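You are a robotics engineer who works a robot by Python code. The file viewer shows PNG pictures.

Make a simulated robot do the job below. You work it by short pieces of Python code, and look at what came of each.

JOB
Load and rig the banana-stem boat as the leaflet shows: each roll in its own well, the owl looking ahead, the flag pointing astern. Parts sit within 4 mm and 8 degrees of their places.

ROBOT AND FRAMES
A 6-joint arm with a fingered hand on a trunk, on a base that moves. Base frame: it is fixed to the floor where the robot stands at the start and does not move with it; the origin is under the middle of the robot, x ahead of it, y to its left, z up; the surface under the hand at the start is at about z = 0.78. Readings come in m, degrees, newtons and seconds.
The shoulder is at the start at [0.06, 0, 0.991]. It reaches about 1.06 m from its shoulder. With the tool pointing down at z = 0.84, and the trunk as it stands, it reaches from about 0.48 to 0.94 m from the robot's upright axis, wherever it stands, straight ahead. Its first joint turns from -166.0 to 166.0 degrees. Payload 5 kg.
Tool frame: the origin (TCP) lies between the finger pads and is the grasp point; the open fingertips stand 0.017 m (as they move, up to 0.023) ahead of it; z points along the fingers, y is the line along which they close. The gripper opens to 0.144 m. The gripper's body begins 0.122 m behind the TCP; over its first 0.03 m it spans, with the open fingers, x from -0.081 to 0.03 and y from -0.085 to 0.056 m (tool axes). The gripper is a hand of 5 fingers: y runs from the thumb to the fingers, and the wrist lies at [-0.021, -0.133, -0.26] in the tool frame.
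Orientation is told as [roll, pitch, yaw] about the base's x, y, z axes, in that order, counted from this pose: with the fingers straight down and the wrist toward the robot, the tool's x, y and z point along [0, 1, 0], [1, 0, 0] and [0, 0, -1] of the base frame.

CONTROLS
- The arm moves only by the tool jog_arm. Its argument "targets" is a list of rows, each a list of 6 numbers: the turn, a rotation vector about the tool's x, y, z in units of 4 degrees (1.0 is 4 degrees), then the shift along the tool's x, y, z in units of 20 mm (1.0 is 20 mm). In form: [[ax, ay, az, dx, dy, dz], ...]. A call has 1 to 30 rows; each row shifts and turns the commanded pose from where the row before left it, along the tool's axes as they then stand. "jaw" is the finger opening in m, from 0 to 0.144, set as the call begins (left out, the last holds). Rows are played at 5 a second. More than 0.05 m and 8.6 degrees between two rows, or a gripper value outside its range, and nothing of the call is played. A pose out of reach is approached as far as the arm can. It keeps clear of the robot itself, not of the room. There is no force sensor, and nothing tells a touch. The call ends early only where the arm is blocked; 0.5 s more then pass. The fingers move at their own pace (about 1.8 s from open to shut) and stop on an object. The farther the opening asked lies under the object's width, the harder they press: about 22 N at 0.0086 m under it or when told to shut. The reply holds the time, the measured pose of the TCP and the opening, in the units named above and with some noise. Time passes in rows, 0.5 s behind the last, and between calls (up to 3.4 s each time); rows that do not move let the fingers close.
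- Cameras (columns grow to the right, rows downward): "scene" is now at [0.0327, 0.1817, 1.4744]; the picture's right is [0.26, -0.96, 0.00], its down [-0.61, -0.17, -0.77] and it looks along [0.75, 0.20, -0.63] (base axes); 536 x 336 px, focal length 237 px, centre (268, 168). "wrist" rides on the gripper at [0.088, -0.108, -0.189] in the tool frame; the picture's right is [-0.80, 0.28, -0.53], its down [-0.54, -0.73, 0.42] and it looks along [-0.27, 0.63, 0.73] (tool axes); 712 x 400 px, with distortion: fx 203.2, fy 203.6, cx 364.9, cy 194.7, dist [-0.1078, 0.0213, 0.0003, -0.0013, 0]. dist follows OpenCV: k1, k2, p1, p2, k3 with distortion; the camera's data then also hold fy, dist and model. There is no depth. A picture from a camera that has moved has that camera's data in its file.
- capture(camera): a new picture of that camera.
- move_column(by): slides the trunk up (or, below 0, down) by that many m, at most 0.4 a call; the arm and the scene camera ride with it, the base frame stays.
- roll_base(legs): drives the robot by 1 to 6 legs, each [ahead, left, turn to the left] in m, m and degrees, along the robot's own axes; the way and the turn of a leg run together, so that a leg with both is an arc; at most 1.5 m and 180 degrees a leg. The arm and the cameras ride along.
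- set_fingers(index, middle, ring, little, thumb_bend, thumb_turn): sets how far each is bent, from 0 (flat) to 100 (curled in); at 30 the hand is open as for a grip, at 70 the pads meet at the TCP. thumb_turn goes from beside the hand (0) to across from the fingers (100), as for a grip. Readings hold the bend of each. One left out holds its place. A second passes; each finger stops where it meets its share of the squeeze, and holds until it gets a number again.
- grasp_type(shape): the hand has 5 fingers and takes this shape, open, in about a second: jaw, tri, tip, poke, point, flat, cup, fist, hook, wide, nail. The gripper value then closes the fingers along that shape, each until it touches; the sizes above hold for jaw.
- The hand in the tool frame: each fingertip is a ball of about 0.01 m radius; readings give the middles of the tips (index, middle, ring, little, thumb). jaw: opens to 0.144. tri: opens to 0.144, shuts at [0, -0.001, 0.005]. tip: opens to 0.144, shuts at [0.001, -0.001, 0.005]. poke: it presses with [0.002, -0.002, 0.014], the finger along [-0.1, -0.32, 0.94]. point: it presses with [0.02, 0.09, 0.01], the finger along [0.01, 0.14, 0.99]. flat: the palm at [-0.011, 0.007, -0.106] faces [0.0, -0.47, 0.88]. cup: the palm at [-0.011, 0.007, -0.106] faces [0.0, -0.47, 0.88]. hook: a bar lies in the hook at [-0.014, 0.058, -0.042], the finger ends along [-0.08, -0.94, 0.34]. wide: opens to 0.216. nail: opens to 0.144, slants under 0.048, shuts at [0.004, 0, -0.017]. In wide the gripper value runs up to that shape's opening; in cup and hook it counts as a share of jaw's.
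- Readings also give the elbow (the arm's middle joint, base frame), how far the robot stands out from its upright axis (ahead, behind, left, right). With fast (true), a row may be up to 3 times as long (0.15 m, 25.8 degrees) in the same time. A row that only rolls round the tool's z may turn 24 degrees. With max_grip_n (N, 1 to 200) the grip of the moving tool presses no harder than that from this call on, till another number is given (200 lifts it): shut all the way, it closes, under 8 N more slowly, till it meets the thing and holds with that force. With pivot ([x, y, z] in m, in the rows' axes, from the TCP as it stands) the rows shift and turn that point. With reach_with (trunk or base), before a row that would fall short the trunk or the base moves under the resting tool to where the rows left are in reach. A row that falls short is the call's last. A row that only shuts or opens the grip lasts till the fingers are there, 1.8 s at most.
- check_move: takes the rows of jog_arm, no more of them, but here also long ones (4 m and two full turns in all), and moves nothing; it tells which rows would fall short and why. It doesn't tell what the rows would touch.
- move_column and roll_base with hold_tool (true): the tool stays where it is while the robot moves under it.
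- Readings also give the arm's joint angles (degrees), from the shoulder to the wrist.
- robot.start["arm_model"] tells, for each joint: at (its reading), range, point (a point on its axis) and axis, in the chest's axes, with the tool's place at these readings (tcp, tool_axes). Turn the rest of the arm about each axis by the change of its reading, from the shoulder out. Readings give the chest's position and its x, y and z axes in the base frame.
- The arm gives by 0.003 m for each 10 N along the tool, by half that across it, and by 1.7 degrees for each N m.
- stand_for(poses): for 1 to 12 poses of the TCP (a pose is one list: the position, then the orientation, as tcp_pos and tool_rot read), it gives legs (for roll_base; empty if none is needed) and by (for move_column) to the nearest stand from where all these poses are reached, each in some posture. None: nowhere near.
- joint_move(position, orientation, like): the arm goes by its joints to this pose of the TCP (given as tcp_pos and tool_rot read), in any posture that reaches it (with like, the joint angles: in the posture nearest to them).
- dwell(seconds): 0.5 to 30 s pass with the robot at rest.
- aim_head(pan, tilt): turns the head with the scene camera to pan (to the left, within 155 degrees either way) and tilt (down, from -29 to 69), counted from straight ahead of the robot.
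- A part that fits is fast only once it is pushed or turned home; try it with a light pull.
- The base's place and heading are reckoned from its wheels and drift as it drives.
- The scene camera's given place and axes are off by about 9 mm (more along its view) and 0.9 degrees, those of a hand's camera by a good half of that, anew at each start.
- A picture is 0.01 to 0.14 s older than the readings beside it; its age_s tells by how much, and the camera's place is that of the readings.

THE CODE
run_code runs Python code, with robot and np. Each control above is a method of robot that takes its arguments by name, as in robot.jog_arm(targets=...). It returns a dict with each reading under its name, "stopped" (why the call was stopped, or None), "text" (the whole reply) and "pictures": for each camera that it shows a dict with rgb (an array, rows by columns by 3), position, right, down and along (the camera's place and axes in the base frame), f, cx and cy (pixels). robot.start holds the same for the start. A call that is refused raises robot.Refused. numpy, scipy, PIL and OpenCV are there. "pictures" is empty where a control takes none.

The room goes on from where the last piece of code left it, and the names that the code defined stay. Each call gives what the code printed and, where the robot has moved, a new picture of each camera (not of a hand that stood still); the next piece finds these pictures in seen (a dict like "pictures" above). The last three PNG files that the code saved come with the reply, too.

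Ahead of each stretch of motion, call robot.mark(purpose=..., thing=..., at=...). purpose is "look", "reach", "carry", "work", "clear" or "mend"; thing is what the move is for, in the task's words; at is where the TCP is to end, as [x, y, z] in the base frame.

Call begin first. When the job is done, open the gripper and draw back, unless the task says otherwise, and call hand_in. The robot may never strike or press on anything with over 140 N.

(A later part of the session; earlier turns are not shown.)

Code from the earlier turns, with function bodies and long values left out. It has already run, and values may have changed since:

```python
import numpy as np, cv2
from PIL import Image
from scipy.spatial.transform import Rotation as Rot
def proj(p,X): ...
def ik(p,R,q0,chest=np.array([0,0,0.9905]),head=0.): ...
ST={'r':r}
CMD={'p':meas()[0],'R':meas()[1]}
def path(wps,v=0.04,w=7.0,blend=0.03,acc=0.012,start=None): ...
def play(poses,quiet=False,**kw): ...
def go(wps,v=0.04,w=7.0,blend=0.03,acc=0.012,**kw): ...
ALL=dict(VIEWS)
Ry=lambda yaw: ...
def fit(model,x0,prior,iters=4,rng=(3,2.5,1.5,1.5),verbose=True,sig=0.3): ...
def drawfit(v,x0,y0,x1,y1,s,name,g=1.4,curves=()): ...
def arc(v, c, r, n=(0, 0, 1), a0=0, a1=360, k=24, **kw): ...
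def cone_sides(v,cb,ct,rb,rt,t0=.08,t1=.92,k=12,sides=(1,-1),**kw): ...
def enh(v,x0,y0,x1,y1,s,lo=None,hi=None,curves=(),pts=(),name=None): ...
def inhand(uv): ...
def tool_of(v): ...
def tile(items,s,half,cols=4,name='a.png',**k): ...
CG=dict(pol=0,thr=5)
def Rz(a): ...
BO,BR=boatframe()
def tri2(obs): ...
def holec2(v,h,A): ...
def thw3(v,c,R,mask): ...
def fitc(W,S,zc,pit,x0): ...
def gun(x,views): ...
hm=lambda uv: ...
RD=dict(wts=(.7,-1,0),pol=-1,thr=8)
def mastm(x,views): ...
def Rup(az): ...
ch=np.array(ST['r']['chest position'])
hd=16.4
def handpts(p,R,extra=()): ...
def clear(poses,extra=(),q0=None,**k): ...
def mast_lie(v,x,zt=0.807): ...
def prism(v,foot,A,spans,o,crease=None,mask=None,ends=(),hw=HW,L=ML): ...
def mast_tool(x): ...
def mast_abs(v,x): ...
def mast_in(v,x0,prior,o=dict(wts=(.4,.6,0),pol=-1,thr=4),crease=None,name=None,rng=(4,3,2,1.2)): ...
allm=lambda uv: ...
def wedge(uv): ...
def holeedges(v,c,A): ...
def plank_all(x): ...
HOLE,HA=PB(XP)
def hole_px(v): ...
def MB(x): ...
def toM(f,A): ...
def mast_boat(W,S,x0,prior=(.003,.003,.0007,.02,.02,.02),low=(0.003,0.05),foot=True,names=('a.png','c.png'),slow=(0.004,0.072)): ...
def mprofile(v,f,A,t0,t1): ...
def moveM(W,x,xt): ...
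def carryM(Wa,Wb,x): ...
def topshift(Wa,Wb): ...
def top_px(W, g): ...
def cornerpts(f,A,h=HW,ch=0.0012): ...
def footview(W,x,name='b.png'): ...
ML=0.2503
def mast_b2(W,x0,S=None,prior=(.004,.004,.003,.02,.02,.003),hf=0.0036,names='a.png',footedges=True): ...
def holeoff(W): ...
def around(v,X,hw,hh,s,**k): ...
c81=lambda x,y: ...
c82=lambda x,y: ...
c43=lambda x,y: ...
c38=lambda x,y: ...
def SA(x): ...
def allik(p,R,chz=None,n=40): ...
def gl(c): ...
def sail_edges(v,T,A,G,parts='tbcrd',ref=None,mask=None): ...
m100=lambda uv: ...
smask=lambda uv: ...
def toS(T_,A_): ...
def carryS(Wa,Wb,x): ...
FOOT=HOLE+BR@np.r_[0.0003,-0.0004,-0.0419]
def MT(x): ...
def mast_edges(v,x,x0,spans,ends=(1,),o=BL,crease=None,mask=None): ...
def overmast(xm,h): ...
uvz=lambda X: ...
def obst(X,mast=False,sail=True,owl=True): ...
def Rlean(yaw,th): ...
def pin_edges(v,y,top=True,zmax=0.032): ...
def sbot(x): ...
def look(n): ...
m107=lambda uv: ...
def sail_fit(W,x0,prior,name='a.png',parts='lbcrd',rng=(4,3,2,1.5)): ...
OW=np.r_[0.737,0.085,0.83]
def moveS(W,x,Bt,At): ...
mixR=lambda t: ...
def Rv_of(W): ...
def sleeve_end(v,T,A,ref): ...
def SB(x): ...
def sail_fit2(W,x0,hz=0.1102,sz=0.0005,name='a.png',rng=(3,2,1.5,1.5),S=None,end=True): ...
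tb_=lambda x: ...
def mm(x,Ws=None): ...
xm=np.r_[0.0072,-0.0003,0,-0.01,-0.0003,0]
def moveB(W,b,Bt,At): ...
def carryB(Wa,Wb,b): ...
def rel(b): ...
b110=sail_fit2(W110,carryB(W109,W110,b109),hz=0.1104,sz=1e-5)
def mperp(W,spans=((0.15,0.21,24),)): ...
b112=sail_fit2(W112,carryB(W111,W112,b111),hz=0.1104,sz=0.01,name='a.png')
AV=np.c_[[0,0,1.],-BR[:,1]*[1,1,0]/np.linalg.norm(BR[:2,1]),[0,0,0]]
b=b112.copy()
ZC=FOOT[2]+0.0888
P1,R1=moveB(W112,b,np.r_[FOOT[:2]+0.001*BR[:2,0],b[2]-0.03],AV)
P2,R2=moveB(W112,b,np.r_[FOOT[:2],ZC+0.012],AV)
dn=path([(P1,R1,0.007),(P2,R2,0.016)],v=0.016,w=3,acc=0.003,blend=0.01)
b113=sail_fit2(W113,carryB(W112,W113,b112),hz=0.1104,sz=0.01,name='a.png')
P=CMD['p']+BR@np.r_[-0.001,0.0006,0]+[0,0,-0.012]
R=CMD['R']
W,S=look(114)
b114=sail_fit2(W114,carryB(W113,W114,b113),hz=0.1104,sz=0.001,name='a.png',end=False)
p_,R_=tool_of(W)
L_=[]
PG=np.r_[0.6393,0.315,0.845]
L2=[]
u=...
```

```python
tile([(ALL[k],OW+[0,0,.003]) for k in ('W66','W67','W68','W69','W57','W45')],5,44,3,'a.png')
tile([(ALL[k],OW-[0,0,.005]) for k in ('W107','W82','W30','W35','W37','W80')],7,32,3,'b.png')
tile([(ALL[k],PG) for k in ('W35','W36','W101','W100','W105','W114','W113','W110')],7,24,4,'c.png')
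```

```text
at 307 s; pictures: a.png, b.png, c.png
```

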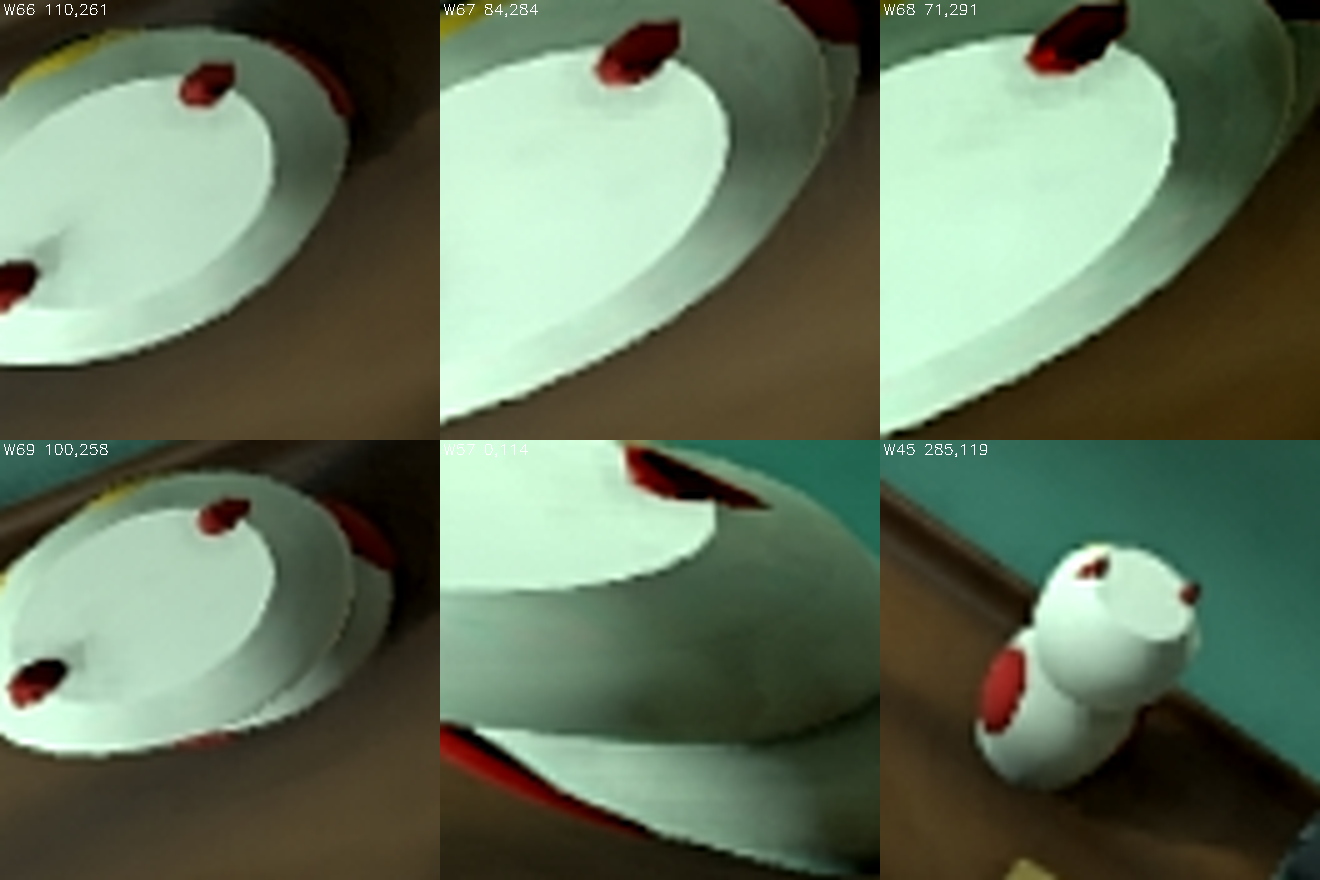

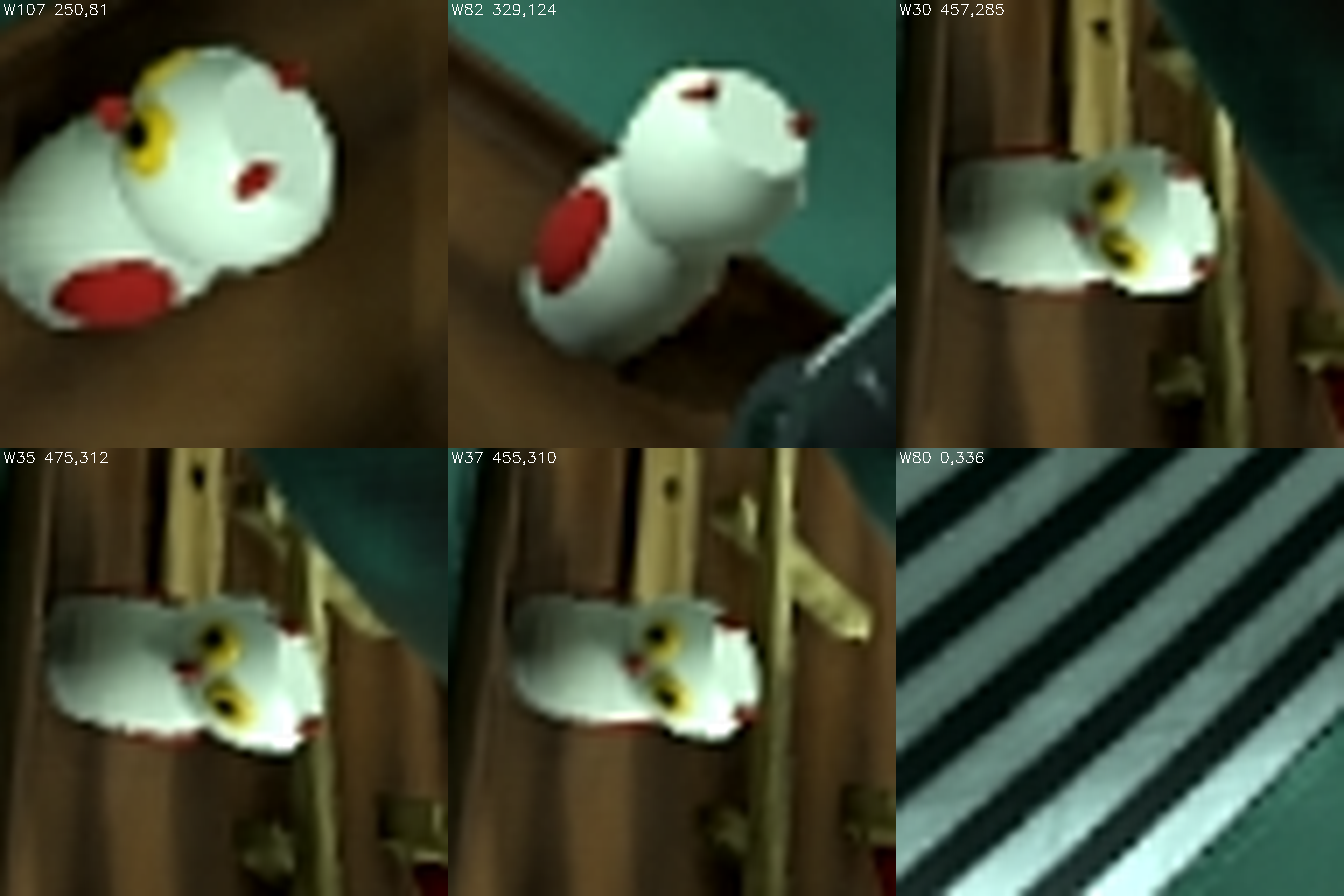

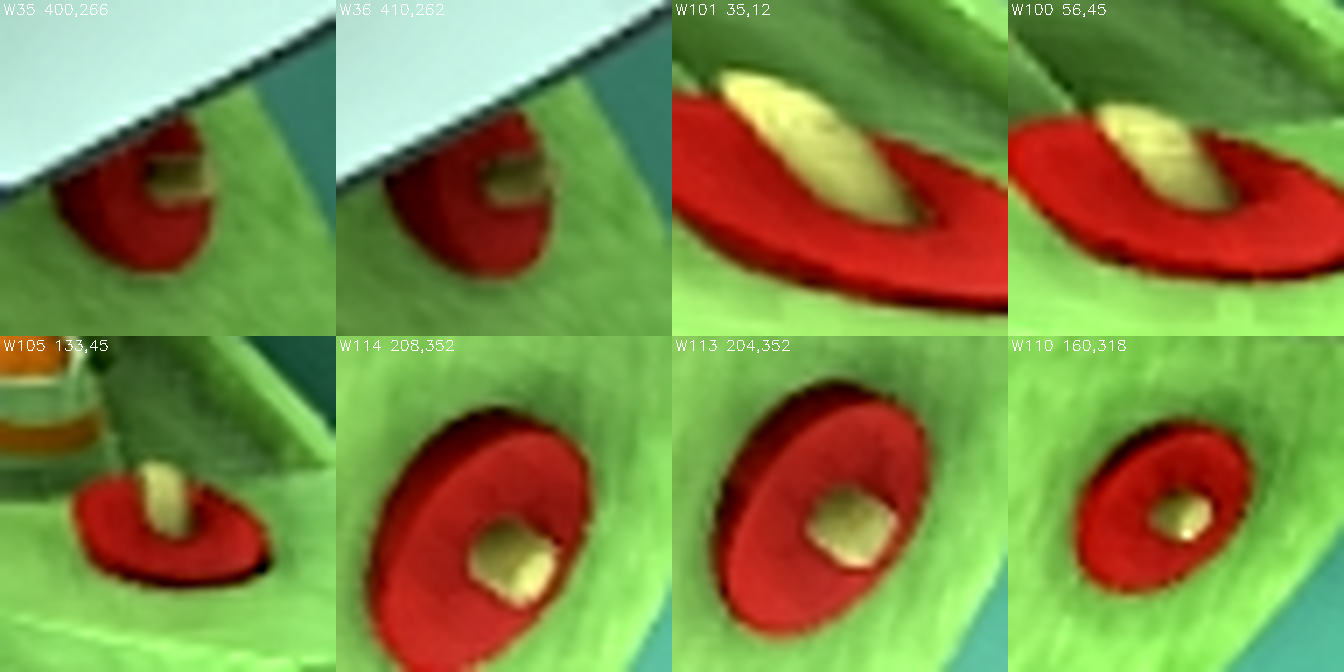

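```python
VP=[ALL[k] for k in ('W35','W36','W100','W101','W102','W104','W105','W106','W109','W110','W112','W113','W114')]
RP={'wts':(0,1,0),'pol':-1,'thr':8}
def peg_edges(v,y):
    c=np.r_[y[:2],y[2]];out=[]
    mk=lambda uv:~inhand(uv)
    out.append(arc(v,c,y[3],a0=115,a1=160,k=6,o=RD,mask=mk));out.append(arc(v,c,y[3],a0=200,a1=245,k=6,o=RD,mask=mk))
    out.append(arc(v,c-[0,0,y[4]],y[3],a0=-70,a1=70,k=14,o=RD,mask=mk))
    out.append(arc(v,c,y[5],a0=-60,a1=60,k=6,o=RP,mask=mk))
    out+=cone_sides(v,c,c+[0,0,y[6]],y[5],y[5],0.1,0.7,5,o=RP,mask=mk)
    out.append(arc(v,c+[0,0,y[6]],y[5]-0.001,a0=140,a1=220,k=4,o=CG,mask=mk))
    return out
ypg=fit(lambda y:sum([peg_edges(v,y) for v in VP],[]),[0.6393,0.315,0.838,0.018,0.006,0.004,0.014],[.003,.003,.003,.003,.003,.001,.003],iters=5,rng=(4,3,2,1.5))
print((ypg*1e3).round(2),(BR.T@(ypg[:3]-BO)*1e3).round(1))
ims=[]
for v in [VP[i] for i in (1,2,3,6,8,10,11,12)]:
    u=np.clip(proj(v,PG)[0].astype(int),24,[688,376]);ims.append(drawfit(v,u[0]-24,u[1]-24,u[0]+24,u[1]+24,7,None,g=1.3))
Image.fromarray(np.vstack([np.hstack(ims[:4]),np.hstack(ims[4:])])).save('a.png')
def px(k,X,half,s,x,y,w=1):
    v=ALL[k];u=proj(v,X)[0].astype(int);u=np.clip(u,half,[712-half,400-half]);return (v,u-half+np.array([x,y])/s,w)
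A1=lambda k,x,y:px(k,OW+[0,0,.003],44,5,x,y);B1=lambda k,x,y:px(k,OW-[0,0,.005],32,7,x,y)
OT={'ear_far':[A1('W66',207,85),A1('W69',224,516-440),A1('W45',1190-880,593-440),B1('W107',290,75),B1('W82',803-448,125),B1('W30',1185-896,171),B1('W35',291,626-448),B1('W37',733-448,623-448)],
'ear_near':[A1('W66',10,286),A1('W69',38,682-440),A1('W45',1095-880,569-440),B1('W107',256,181),B1('W82',703-448,91),B1('W30',1203-896,267),B1('W35',311,729-448),B1('W37',746-448,717-448)],
'eye_near':[B1('W107',136,134),B1('W30',1115-896,254),B1('W35',222,706-448),B1('W37',665-448,695-448)],
'eye_far':[B1('W30',1104-896,192),B1('W35',213,637-448),B1('W37',657-448,635-448)],
'beak':[B1('W107',111,112),B1('W30',1083-896,226),B1('W35',187,671-448),B1('W37',636-448,665-448)],
'wing_near':[B1('W107',114,294),B1('W82',572-448,240),A1('W45',1003-880,692-440)]}
OX={}
for k,o in OT.items():
    X,r=tri2(o);OX[k]=X;print(k,X.round(4),np.abs(np.array(r)).max(1).tolist())
d=OX['ear_far']-OX['ear_near'];print(np.degrees(np.arctan2(d[1],d[0]))+90,np.linalg.norm(d))
```

```text
fit [0.6395 0.3146 0.8418 0.0156 0.009  0.004  0.0124] sd*1e3 [0.04 0.04 0.1  0.08 0.36 0.04 0.15] n 459 mad px 0.26
[639.48 314.6  841.84  15.56   9.02   3.95  12.37] [165.8   0.7  39.5]
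ear_far [0.7406 0.1013 0.8489] [2.4, 3.3, 0.67, 0.19, 0.4, 0.18, 0.23, 0.2]
ear_near [0.7243 0.0878 0.8481] [1.94, 4.95, 0.44, 0.52, 0.43, 0.13, 0.4, 0.33]
eye_near [0.7184 0.1012 0.8341] [0.22, 0.26, 0.27, 0.1]
eye_far [0.7255 0.1159 0.8383] [0.12, 0.15, 0.14]
beak [0.7228 0.1065 0.8275] [0.24, 0.04, 0.05, 0.15]
wing_near [0.724  0.0824 0.8067] [0.3, 0.27, 0.09]
129.59229346755458 0.021206347636401408
at 307 s; pictures: a.png
```

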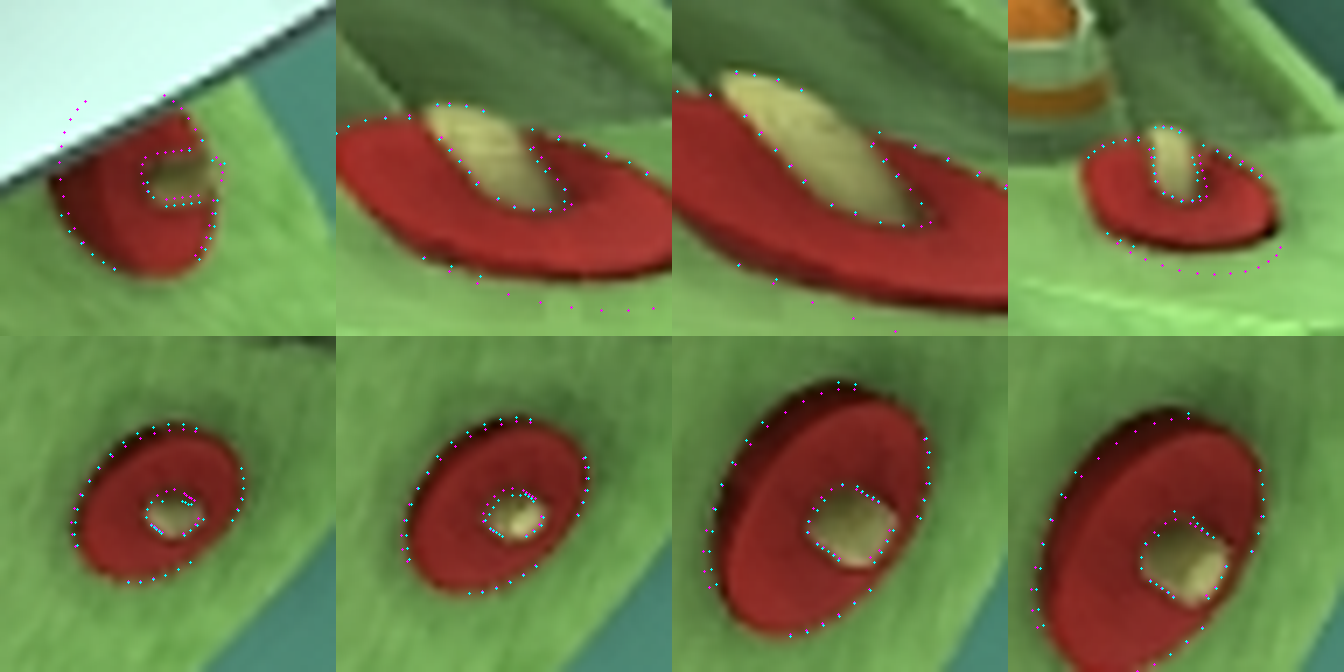

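```python
def peg_edges(v,y):
    c=np.r_[y[:2],y[2]];out=[]
    mk=lambda uv:~inhand(uv)
    out.append(arc(v,c,y[3],a0=95,a1=160,k=8,o=RD,mask=mk));out.append(arc(v,c,y[3],a0=200,a1=265,k=8,o=RD,mask=mk))
    out.append(arc(v,c,y[3],a0=-60,a1=60,k=12,o={'wts':(1,0,0),'pol':-1,'thr':10},mask=mk))
    out.append(arc(v,c,y[4],a0=-60,a1=60,k=6,o=RP,mask=mk))
    out+=cone_sides(v,c,c+[0,0,y[5]],y[4],y[4],0.1,0.7,5,o=RP,mask=mk)
    out.append(arc(v,c+[0,0,y[5]],y[4]-0.001,a0=140,a1=220,k=4,o=CG,mask=mk))
    return out
ypg=fit(lambda y:sum([peg_edges(v,y) for v in VP],[]),ypg[[0,1,2,3,5,6]],[.003,.003,.003,.003,.001,.003],iters=5,rng=(2.5,2,1.5))
print((ypg*1e3).round(2),(BR.T@(ypg[:3]-BO)*1e3).round(1))
ims=[]
for v in [VP[i] for i in (1,2,3,6,8,10,11,12)]:
    u=np.clip(proj(v,PG)[0].astype(int),24,[688,376]);ims.append(drawfit(v,u[0]-24,u[1]-24,u[0]+24,u[1]+24,7,None,g=1.3))
Image.fromarray(np.vstack([np.hstack(ims[:4]),np.hstack(ims[4:])])).save('a.png')
def ell_sil(v,c,a,r,h,a0,a1,k,**kw):
    """outline of a spheroid (radius r, half height h along a); angle 0 = the top side, 90 = left"""
    M=np.eye(3)*r+np.outer(a,a)*(h-r);Mi=np.linalg.inv(M);w=Mi@(v['position']-c);d=np.linalg.norm(w);w/=d
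    e1=a-w*(a@w);e1/=np.linalg.norm(e1);e2=np.cross(w,e1);t=np.radians(np.linspace(a0,a1,k));O=np.outer(np.cos(t),e1)+np.outer(np.sin(t),e2)
    N=w/d+np.sqrt(1-1/d**2)*O;return dict(v=v,P=c+N@M,T=np.cross(w,O)@M,O=N@Mi,**kw)
OWL_O={'wts':(.1,.4,.5),'pol':-1,'thr':8}
def owl_edges(v,B,a,G,parts='htb',mask=None):
    hz,hr,hh,tz,tr,bz,br,bh,fr=G;kw=dict(mask=mask) if mask else {};out=[]
    if 'h' in parts:
        for s in (1,-1): out.append(ell_sil(v,B+hz*a,a,hr,hh,s*35,s*110,10,o=OWL_O,**kw))
    if 't' in parts: out.append(arc(v,B+tz*a,tr,a,0,345,24,o=CG,**kw))
    if 'b' in parts:
        for s in (1,-1): out.append(ell_sil(v,B+bz*a,a,br,bh,s*85,s*125,8,o=OWL_O,**kw))
        out.append(arc(v,B,fr,a,-50,50,10,o=OWL_O,**kw))
    return out
VO=[ALL[k] for k in ('W30','W35','W37','W43','W45','W53','W81','W82','W83','W100','W101','W102','W105','W106','W107','W108')]
Z3=np.array([0,0,1.])
y0=np.r_[0.7335,0.094,0.048,0.0175,0.016,0.060,0.011,0.02,0.018,0.028,0.013]
yo=fit(lambda y:sum([owl_edges(v,np.r_[y[:2],0.7865],Z3,y[2:]) for v in VO],[]),y0,[.004]*11,iters=6,rng=(4,3,2.5,2,1.5));print((yo*1e3).round(2))
ims=[]
for v in [VO[i] for i in (0,1,4,7,10,14)]:
    u=proj(v,np.r_[yo[:2],0.82])[0].astype(int);ims.append(drawfit(v,u[0]-32,u[1]-32,u[0]+32,u[1]+32,7,None,g=1.1))
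Image.fromarray(np.vstack([np.hstack(ims[:3]),np.hstack(ims[3:])])).save('b.png')
```

```text
fit [0.6394 0.3145 0.8415 0.0158 0.0038 0.0129] sd*1e3 [0.03 0.04 0.05 0.03 0.04 0.11] n 561 mad px 0.22
[639.38 314.47 841.52  15.85   3.83  12.93] [165.9   0.6  39.2]
fit [0.7334 0.094  0.0497 0.017  0.013  0.0609 0.0111 0.0208 0.0166 0.039  0.0141] sd*1e3 [0.03 0.04 0.27 0.06 0.66 0.06 0.04 1.07 0.06 2.65 0.07] n 974 mad px 0.27
[733.4   94.    49.72  17.01  12.95  60.88  11.09  20.84  16.6   39.04  14.14]
at 307 s; pictures: a.png, b.png
```

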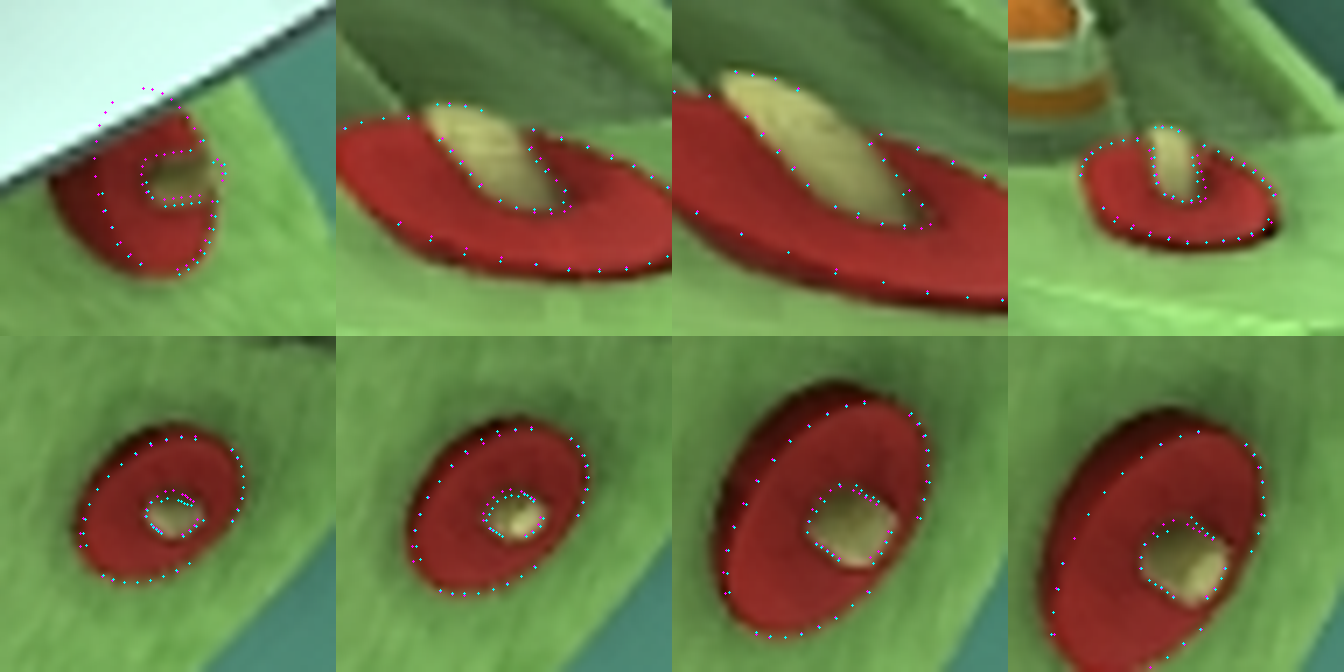

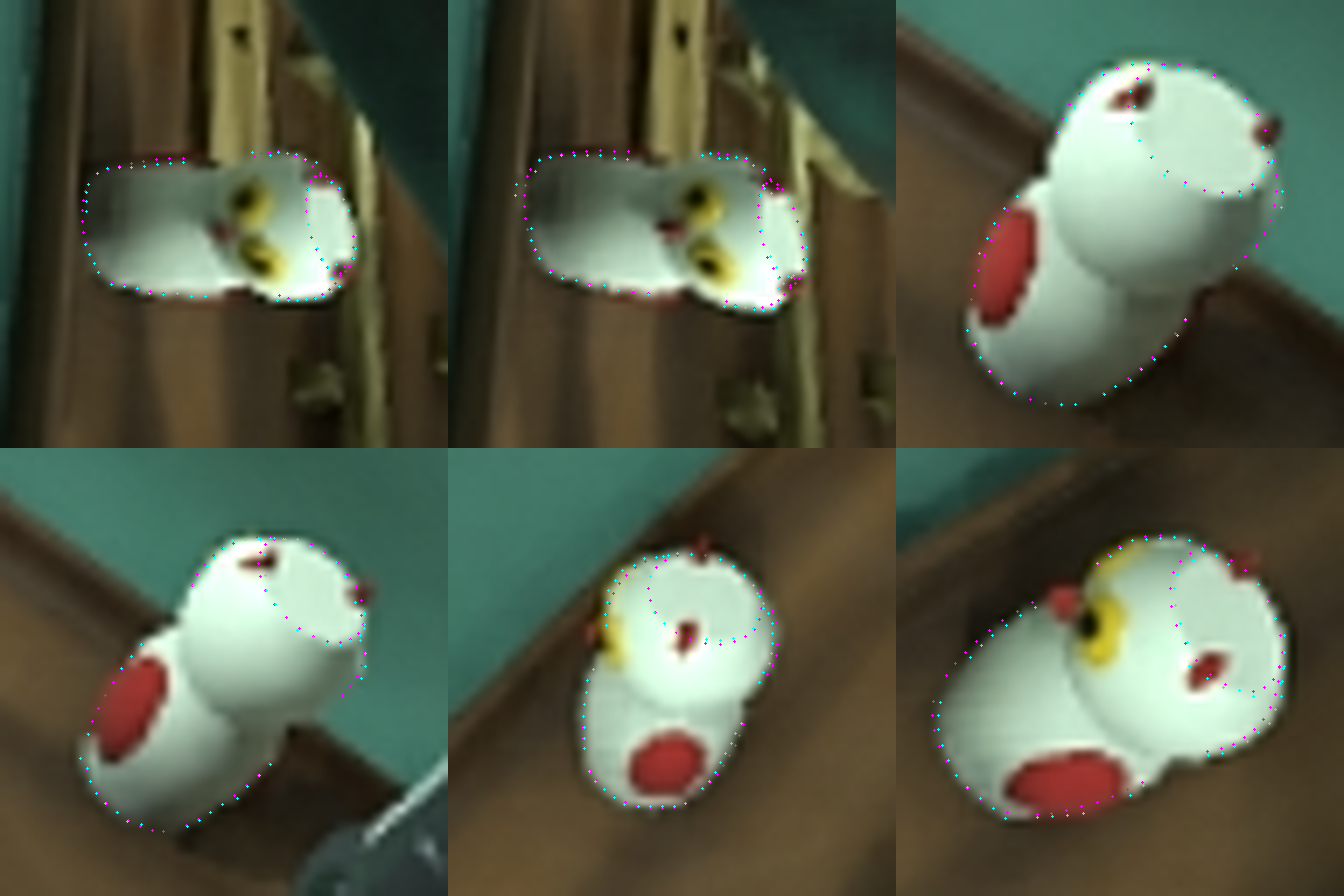

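```python
OG=yo[2:].copy();OB=np.r_[yo[:2],0.7865];OH=130.0
PEG=np.r_[ypg[:3]];PEGTOP=PEG+[0,0,ypg[5]]
_ob2=obst
def obst(X,mast=False,sail=False,owl=True):
    d=_ob2(X,mast,False,owl);B=(X-BO)@BR;z=X[:,2]
    d['rig']=round(float(np.linalg.norm(np.c_[np.maximum(0,np.abs(B[:,0])-0.008),np.maximum(0,np.abs(B[:,1])-0.078),np.maximum(0,z-0.995)],axis=1).min()),3);return d
OYAW=OH-180
Ro=Ry(OYAW);Po=np.r_[OB[:2],0.8075+0.005]
p0_=CMD['p'].copy();Rc=CMD['R'].copy();mixR=lambda t:Rot.from_rotvec(t*Rot.from_matrix(Ro@Rc.T).as_rotvec()).as_matrix()@Rc
s_=(p0_,Rc)
rt=path([(p0_+[0,0,0.095]-0.01*BR[:,1],Rc,0.016),(np.r_[0.665,0.30,1.04],mixR(.45)),(Po+[0,0.005,0.11],Ro),(Po+[0,0,0.06],Ro,0.015)],v=0.04,w=7.5,blend=0.04,acc=0.008)
clear(rt,mast=True);print(len(rt))
q=np.array(ST['r']['joint angles'],float)
for p,R in rt: q,e=ik(p,R,q,ch,hd)
q,e=ik(Po,Ro,q,ch,hd);print(q.round(0),e)
```

```text
0 [0.73 0.28] 0.992 [-33.  -0. 113.  15.  24. -69.]  | hand rig 0.000 | wrist mast 0.127 | part - 0.000
1 [0.73 0.28] 1.005 [-33.  -1. 112.  12.  26. -67.]  | hand rig 0.000 | wrist mast 0.138 | part - 0.000
2 [0.72 0.28] 1.02 [-33.  -2. 110.  10.  29. -66.]  | hand mast 0.003 | wrist mast 0.150 | part - 0.000
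3 [0.72 0.28] 1.036 [-34.  -3. 109.   8.  31. -65.]  | hand mast 0.002 | wrist shelf 0.159 | part - 0.000
4 [0.72 0.28] 1.05 [-34.  -3. 108.   6.  33. -64.]  | hand mast 0.002 | wrist shelf 0.150 | part - 0.000
5 [0.72 0.28] 1.062 [-34.  -4. 107.   4.  35. -62.]  | hand mast 0.008 | wrist shelf 0.145 | part - 0.000
6 [0.72 0.28] 1.07 [-34.  -5. 106.   2.  36. -60.]  | hand mast 0.017 | wrist shelf 0.142 | part - 0.000
7 [0.72 0.27] 1.076 [-34.  -6. 107.  -0.  36. -56.]  | hand mast 0.024 | wrist shelf 0.143 | part - 0.000
8 [0.72 0.26] 1.075 [-33.  -7. 108.  -5.  34. -48.]  | hand mast 0.033 | wrist shelf 0.149 | part - 0.000
9 [0.72 0.24] 1.071 [-33.  -9. 111. -12.  33. -36.]  | hand mast 0.046 | wrist shelf 0.157 | part - 0.000
10 [0.72 0.22] 1.066 [-33. -11. 113. -20.  32. -22.]  | hand mast 0.056 | wrist shelf 0.164 | part - 0.000
11 [0.72 0.19] 1.061 [-32. -12. 116. -29.  33.  -9.]  | hand mast 0.070 | wrist shelf 0.171 | part - 0.000
12 [0.72 0.17] 1.056 [-32. -13. 117. -37.  34.   3.]  | hand mast 0.079 | wrist shelf 0.177 | part - 0.000
13 [0.72 0.15] 1.052 [-31. -14. 119. -44.  36.  13.]  | hand mast 0.095 | wrist shelf 0.181 | part - 0.000
14 [0.72 0.13] 1.047 [-30. -14. 120. -49.  39.  22.]  | hand mast 0.116 | wrist shelf 0.185 | part - 0.000
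15 [0.72 0.1 ] 1.041 [-29. -14. 120. -54.  42.  29.]  | hand mast 0.140 | wrist shelf 0.188 | part - 0.000
16 [0.72 0.08] 1.033 [-28. -14. 121. -58.  46.  36.]  | hand rig 0.162 | wrist shelf 0.192 | part - 0.000
17 [0.72 0.06] 1.022 [-27. -13. 122. -61.  48.  43.]  | hand boat 0.165 | wrist shelf 0.197 | part - 0.000
18 [0.73 0.04] 1.011 [-26. -12. 122. -63.  51.  49.]  | hand boat 0.158 | wrist shelf 0.197 | part - 0.000
19 [0.73 0.02] 0.999 [-24. -11. 122. -64.  54.  54.]  | hand boat 0.153 | wrist shelf 0.197 | part - 0.000
20 [0.73 0.  ] 0.988 [-22.  -9. 122. -65.  57.  59.]  | hand owl 0.145 | wrist shelf 0.195 | part - 0.000
21 [ 0.73 -0.02] 0.977 [-20.  -8. 121. -66.  59.  63.]  | hand owl 0.131 | wrist shelf 0.194 | part - 0.000
22 [ 0.73 -0.04] 0.966 [-18.  -6. 120. -65.  62.  67.]  | hand owl 0.116 | wrist shelf 0.192 | part - 0.000
23 [ 0.73 -0.06] 0.954 [-16.  -4. 119. -65.  64.  70.]  | hand owl 0.095 | wrist shelf 0.191 | part - 0.000
24 [ 0.73 -0.08] 0.943 [-13.  -1. 118. -64.  66.  73.]  | hand owl 0.076 | wrist shelf 0.190 | part - 0.000
25 [ 0.73 -0.1 ] 0.934 [-11.   0. 117. -63.  67.  75.]  | hand owl 0.062 | wrist shelf 0.190 | part - 0.000
26 [ 0.73 -0.11] 0.926 [ -9.   2. 116. -62.  68.  77.]  | hand owl 0.053 | wrist shelf 0.191 | part - 0.000
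27 [ 0.73 -0.11] 0.916 [ -9.   3. 116. -62.  68.  78.]  | hand owl 0.043 | wrist shelf 0.198 | part - 0.000
28 [ 0.73 -0.12] 0.905 [ -8.   4. 117. -62.  67.  80.]  | hand owl 0.032 | wrist owl 0.204 | part - 0.000
29 [ 0.73 -0.12] 0.891 [ -8.   5. 118. -62.  65.  82.]  | hand owl 0.018 | wrist owl 0.190 | part - 0.000
30 [ 0.73 -0.12] 0.878 [ -8.   6. 119. -63.  63.  84.]  | hand owl 0.005 | wrist owl 0.177 | part - 0.000
31 [ 0.73 -0.12] 0.872 [ -8.   6. 119. -63.  63.  85.]  | hand owl 0.000 | wrist owl 0.172 | part - 0.000
32
[ -8.  12.   0. 122. -66.  56.  96.] 5.780394456909755e-13
at 307 s; pictures: none, as the robot has not moved
```

```python
pu=p0_+[0,0,0.082]-0.004*BR[:,1]
robot.mark(purpose='clear',thing='sail',at=pu.round(4).tolist())
play([s_,s_,(p0_+[0,0,0.001],Rc)]+path([(pu,Rc)],v=0.016,acc=0.004,start=(p0_+[0,0,0.001],Rc)),jaw=0.028)
W,S=look(115)
Image.fromarray(enh(W,220,190,390,300,8)).save('a.png')
x_=xm.copy();x_[:2]=0
print(proj(W,MT(x_)[0]+[0,0,ML]))
```

```text
t 310.4 tcp [0.6125, 0.4792, 1.0659] rot [-26.4, -4.3, 87.9] w 0.0278 stop None | cmd [0.6117 0.4799 1.068 ] [-26.2  -4.4  87.7] 
 q [-33.3, -3.3, 0.0, 105.4, 5.2, 36.0, -64.6] tips [[0.0119, 0.0234, 0.006], [-0.0119, 0.0234, 0.0061], [-0.0362, -0.0099, -0.0775], [-0.0517, -0.0125, -0.0877], [0.0001, -0.0257, 0.0045]] bend [62.0, 62.0, 95.0, 96.0, 62.0, 100.0] chest [0.1769, -0.0121, 0.991]
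true-cmd [ 4.8 -1.3 -2.8] [-0.06 -0.09  0.16]
[[340.5879 241.0523]]
at 310 s; pictures: scene, wrist, a.png
```

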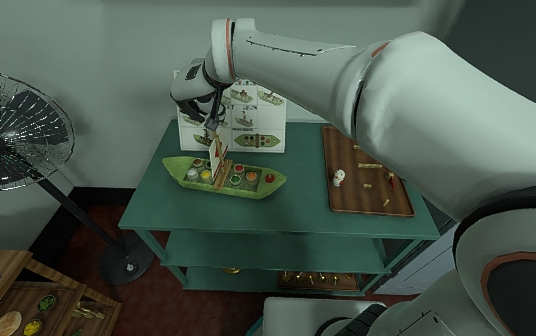

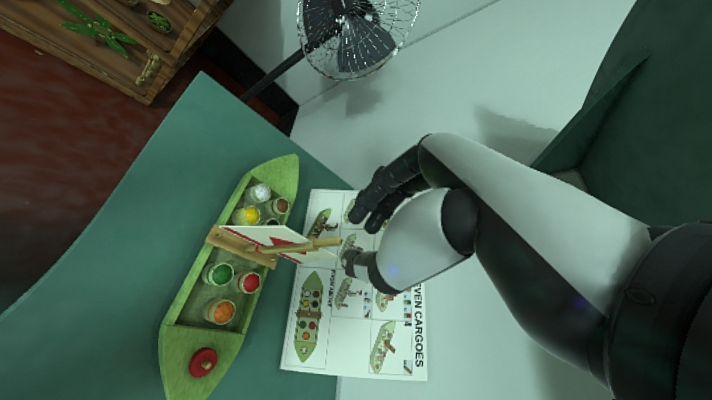

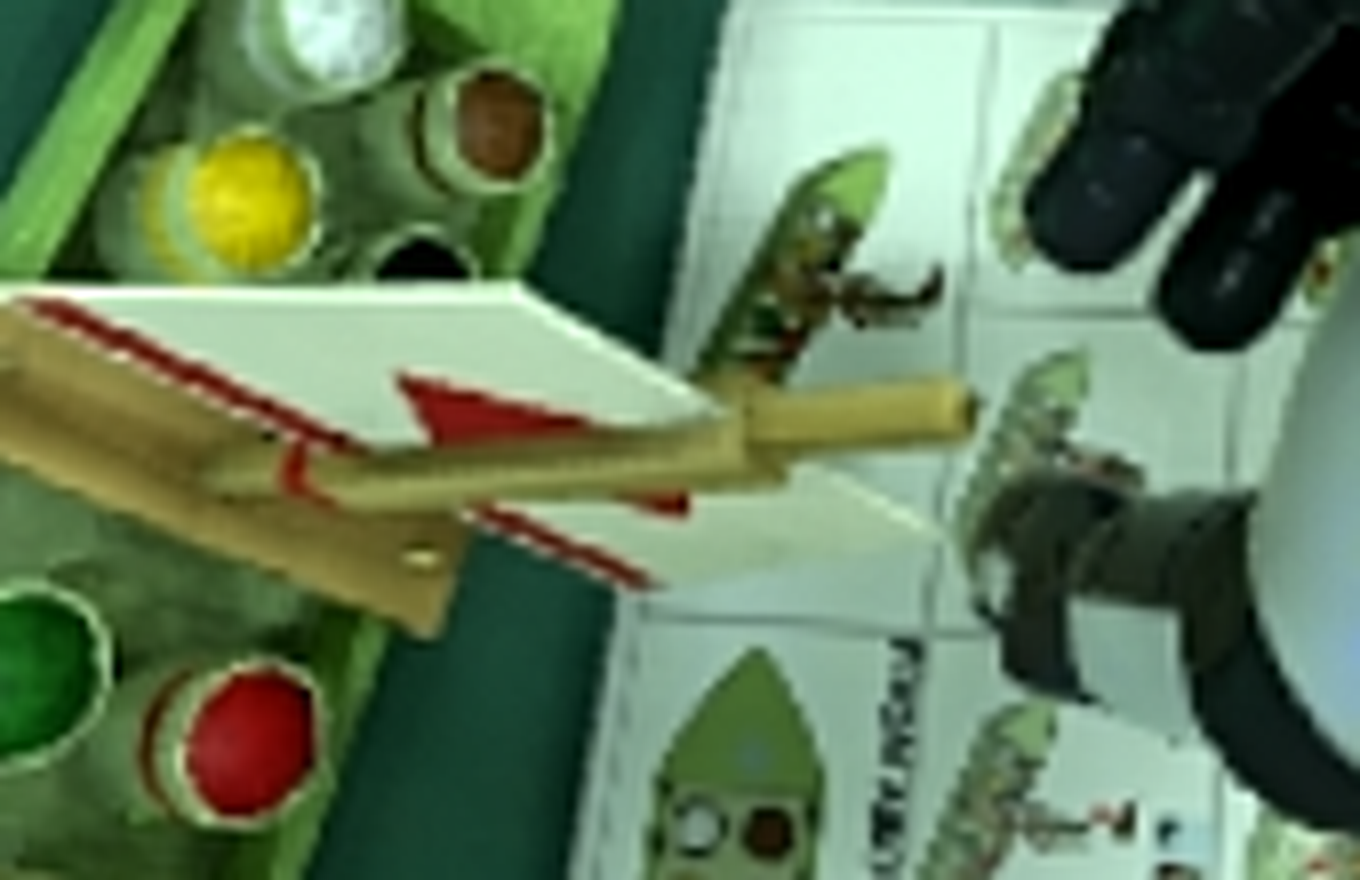

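```python
xz=np.zeros(6)
xm115=fit(lambda x:mast_edges(W115,x,xz,((0.228,0.247,12),)),xz,[.004,.004,.0001,.03,.0001,.0001],rng=(3,2,1.5,1.5));print((xm115*1e3).round(2))
drawfit(W115,305,228,350,255,24,'b.png',g=1.1)
Rc=CMD['R'].copy();mixR=lambda t:Rot.from_rotvec(t*Rot.from_matrix(Ro@Rc.T).as_rotvec()).as_matrix()@Rc
rt=path([(np.r_[0.63,0.41,1.07],mixR(.1)),(np.r_[0.675,0.27,1.03],mixR(.5)),(Po+[0,0.005,0.11],Ro),(Po+[0,0,0.062],Ro,0.015)],v=0.04,w=7.5,blend=0.04,acc=0.008)
clear(rt[:12:2],mast=True);print(len(rt))
robot.mark(purpose='reach',thing='owl',at=Po.round(4).tolist())
play(rt,jaw=0.056)
W,S=look(116)
Image.fromarray(enh(W,290,190,400,300,10)).save('a.png')
u=proj(S,HOLE)[0].astype(int);Image.fromarray(enh(S,u[0]-65,u[1]-65,u[0]+75,u[1]+35,9)).save('c.png')
```

```text
fit [-0.0007  0.0005  0.     -0.0174  0.      0.    ] sd*1e3 [ 0.17  0.3   0.1  30.25  0.1   0.1 ] n 32 mad px 0.14
[ -0.72   0.52   0.   -17.39   0.     0.  ]
0 [0.72 0.28] 1.068 [-33.  -4. 106.   4.  36. -63.]  | hand mast 0.015 | wrist shelf 0.139 | part - 0.000
1 [0.72 0.24] 1.069 [-31.  -8. 110.   0.  34. -55.]  | hand mast 0.042 | wrist shelf 0.149 | part - 0.000
2 [0.72 0.2 ] 1.066 [-29. -12. 115. -10.  32. -36.]  | hand mast 0.072 | wrist shelf 0.162 | part - 0.000
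3 [0.72 0.16] 1.055 [-29. -14. 119. -29.  32.  -7.]  | hand mast 0.087 | wrist shelf 0.176 | part - 0.000
4 [0.72 0.12] 1.044 [-28. -15. 121. -45.  36.  16.]  | hand mast 0.123 | wrist shelf 0.186 | part - 0.000
5 [0.72 0.08] 1.033 [-27. -15. 122. -55.  43.  33.]  | hand mast 0.168 | wrist shelf 0.192 | part - 0.000
26
t 316.5 tcp [0.7351, 0.0927, 0.8768] rot [0.1, -0.2, -50.0] w 0.0559 stop None | cmd [0.7334 0.094  0.8745] [  0.   0. -50.] 
 q [-7.8, 6.1, 0.0, 118.6, -63.2, 63.1, 84.8] tips [[0.0122, 0.0379, 0.006], [-0.0124, 0.0379, 0.0042], [-0.0362, -0.0099, -0.0775], [-0.0517, -0.0125, -0.0877], [-0.0001, -0.0391, 0.0036]] bend [54.0, 55.0, 95.0, 96.0, 55.0, 100.0] chest [0.1772, -0.0127, 0.991]
W116 no reloc
true-cmd [1.5 0.7 1.7] [-0.24 -0.03  0.16]
at 317 s; pictures: scene, wrist, b.png, a.png, c.png
```

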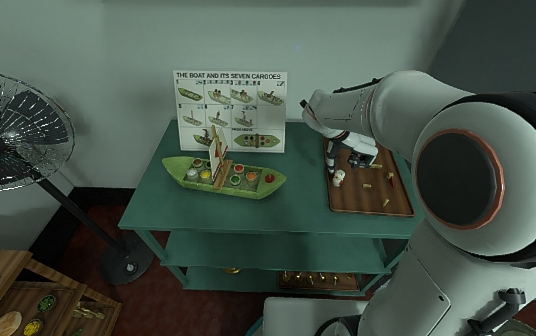

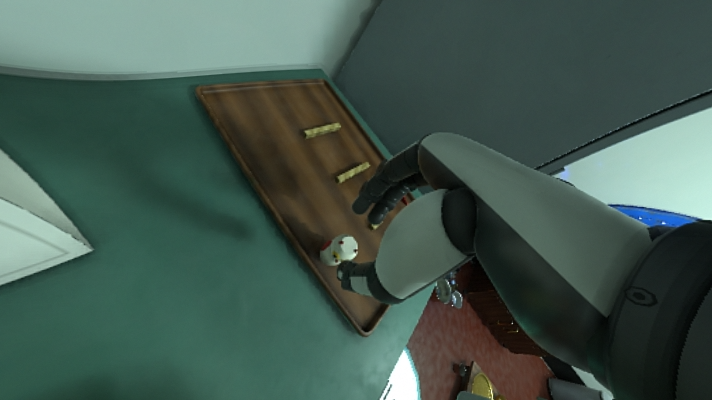

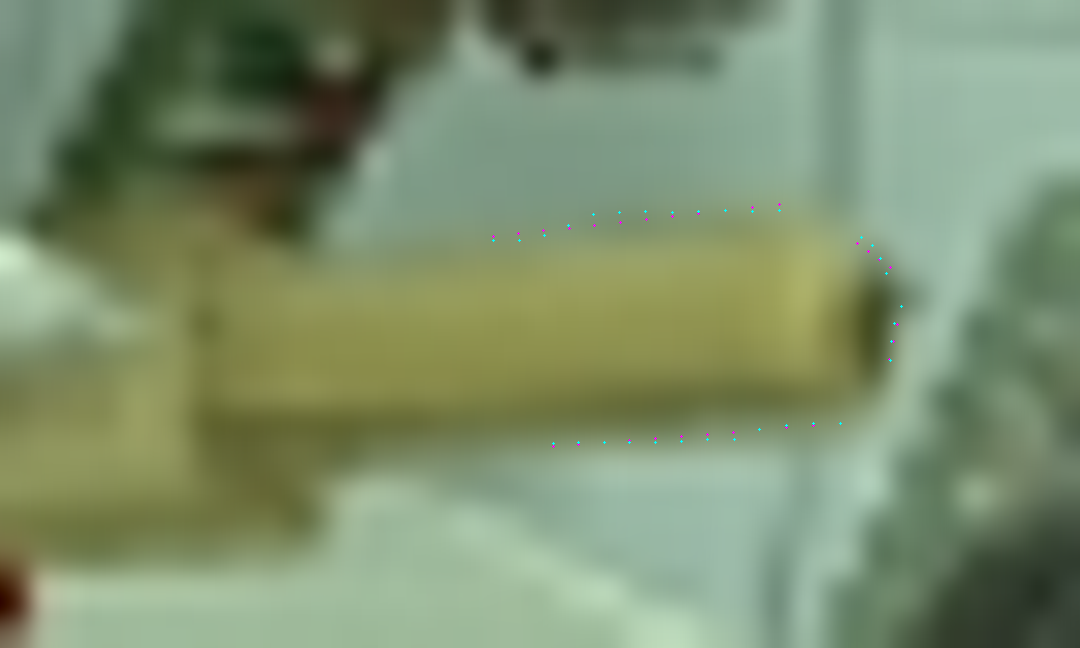

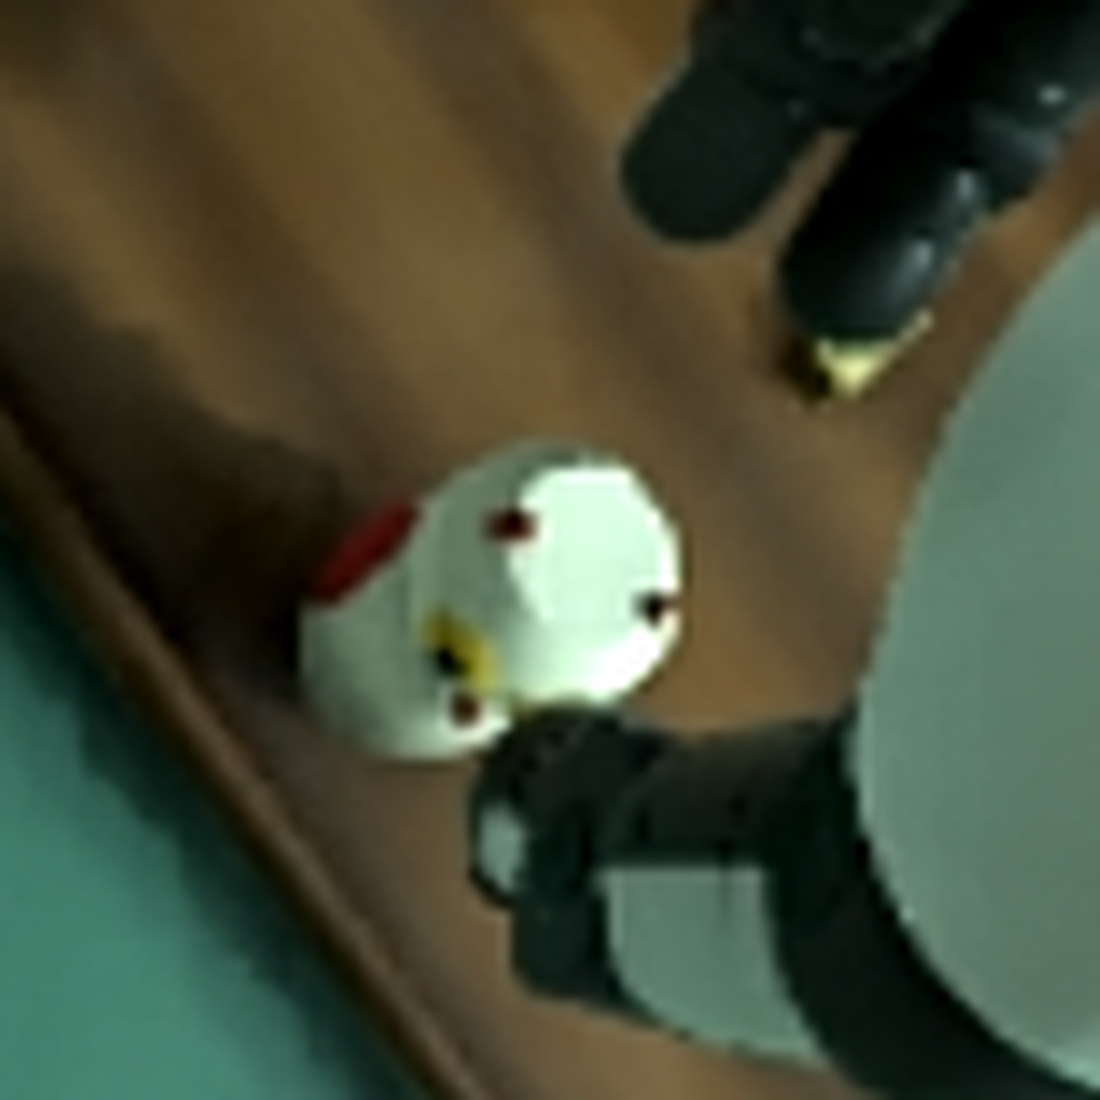

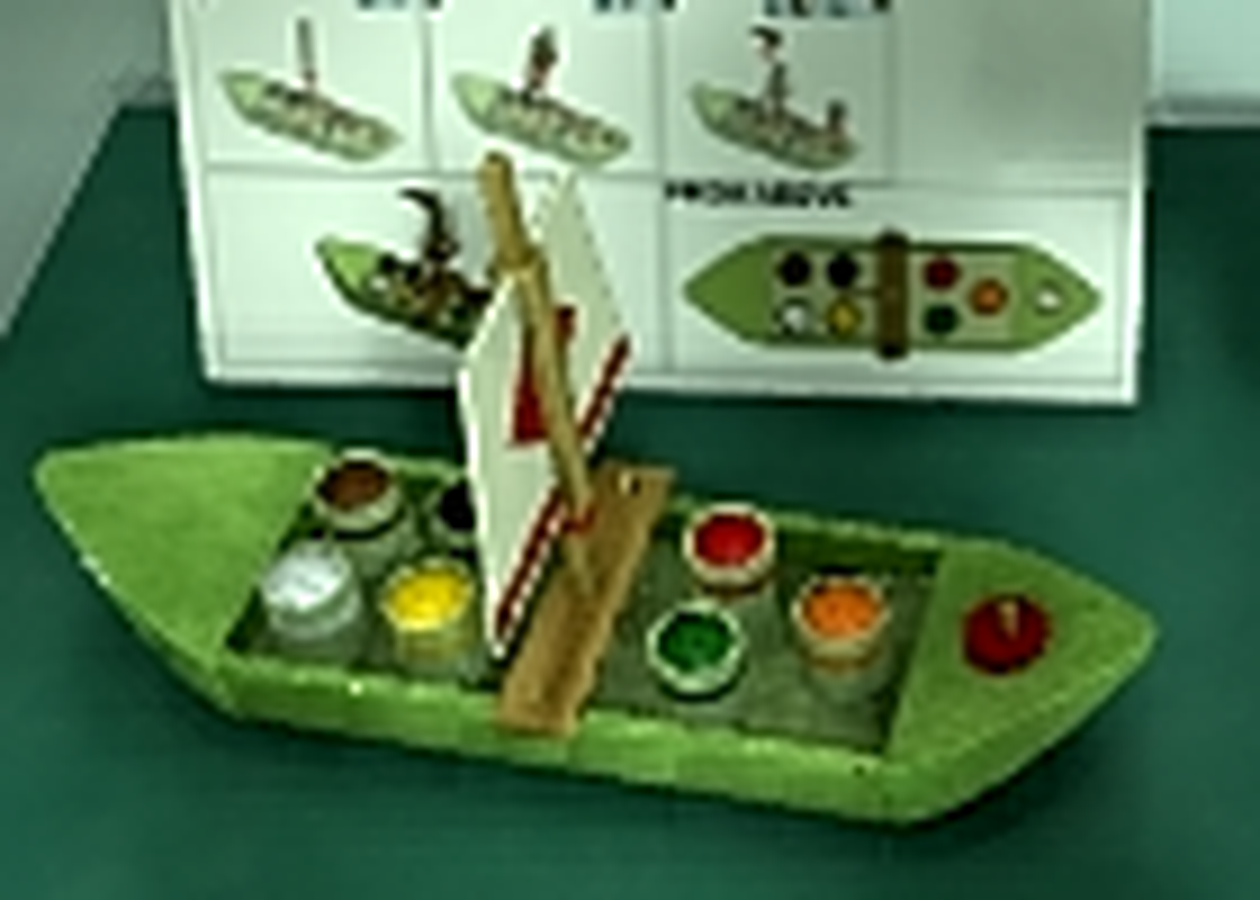

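```python
m116=lambda uv:~((uv[:,0]>335.5)&(uv[:,1]>259))
y=fit(lambda y:owl_edges(W116,np.r_[y[:2],0.7865],Z3,OG,mask=m116),OB[:2],[.003,.003],rng=(3,2,1.5));print(((y-OB[:2])*1e3).round(2))
print('owl in tool',(tool_of(W116)[1].T@(np.r_[y,0.809]-tool_of(W116)[0])*1e3).round(1))
def owl_pts(B,A): # A: up, ahead, left
    return {k:B+A@v for k,v in OF.items()}
Ah=np.c_[Z3,Rz(np.radians(OH))[:,0],Rz(np.radians(OH))[:,1]]
OF={k:Ah.T@(v-OB) for k,v in OX.items()};print({k:(v*1e3).round(1) for k,v in OF.items()})
drawfit(W116,310,222,370,274,18,'a.png',g=1.1,curves=[np.array(list(owl_pts(np.r_[y,0.7865],Ah).values()))])
```

```text
fit [0.7336 0.094 ] sd*1e3 [0.12 0.14] n 46 mad px 0.27
[0.19 0.04]
owl in tool [-1.3 -0.5 67.2]
{'ear_far': array([ 62.4,   0.9, -10.2]), 'ear_near': array([61.6,  1.1, 11. ]), 'eye_near': array([47.6, 15.2,  6.8]), 'eye_far': array([51.8, 21.9, -8. ]), 'beak': array([41. , 16.4,  0.1]), 'wing_near': array([20.2, -2.8, 14.7])}
at 317 s; pictures: a.png
```

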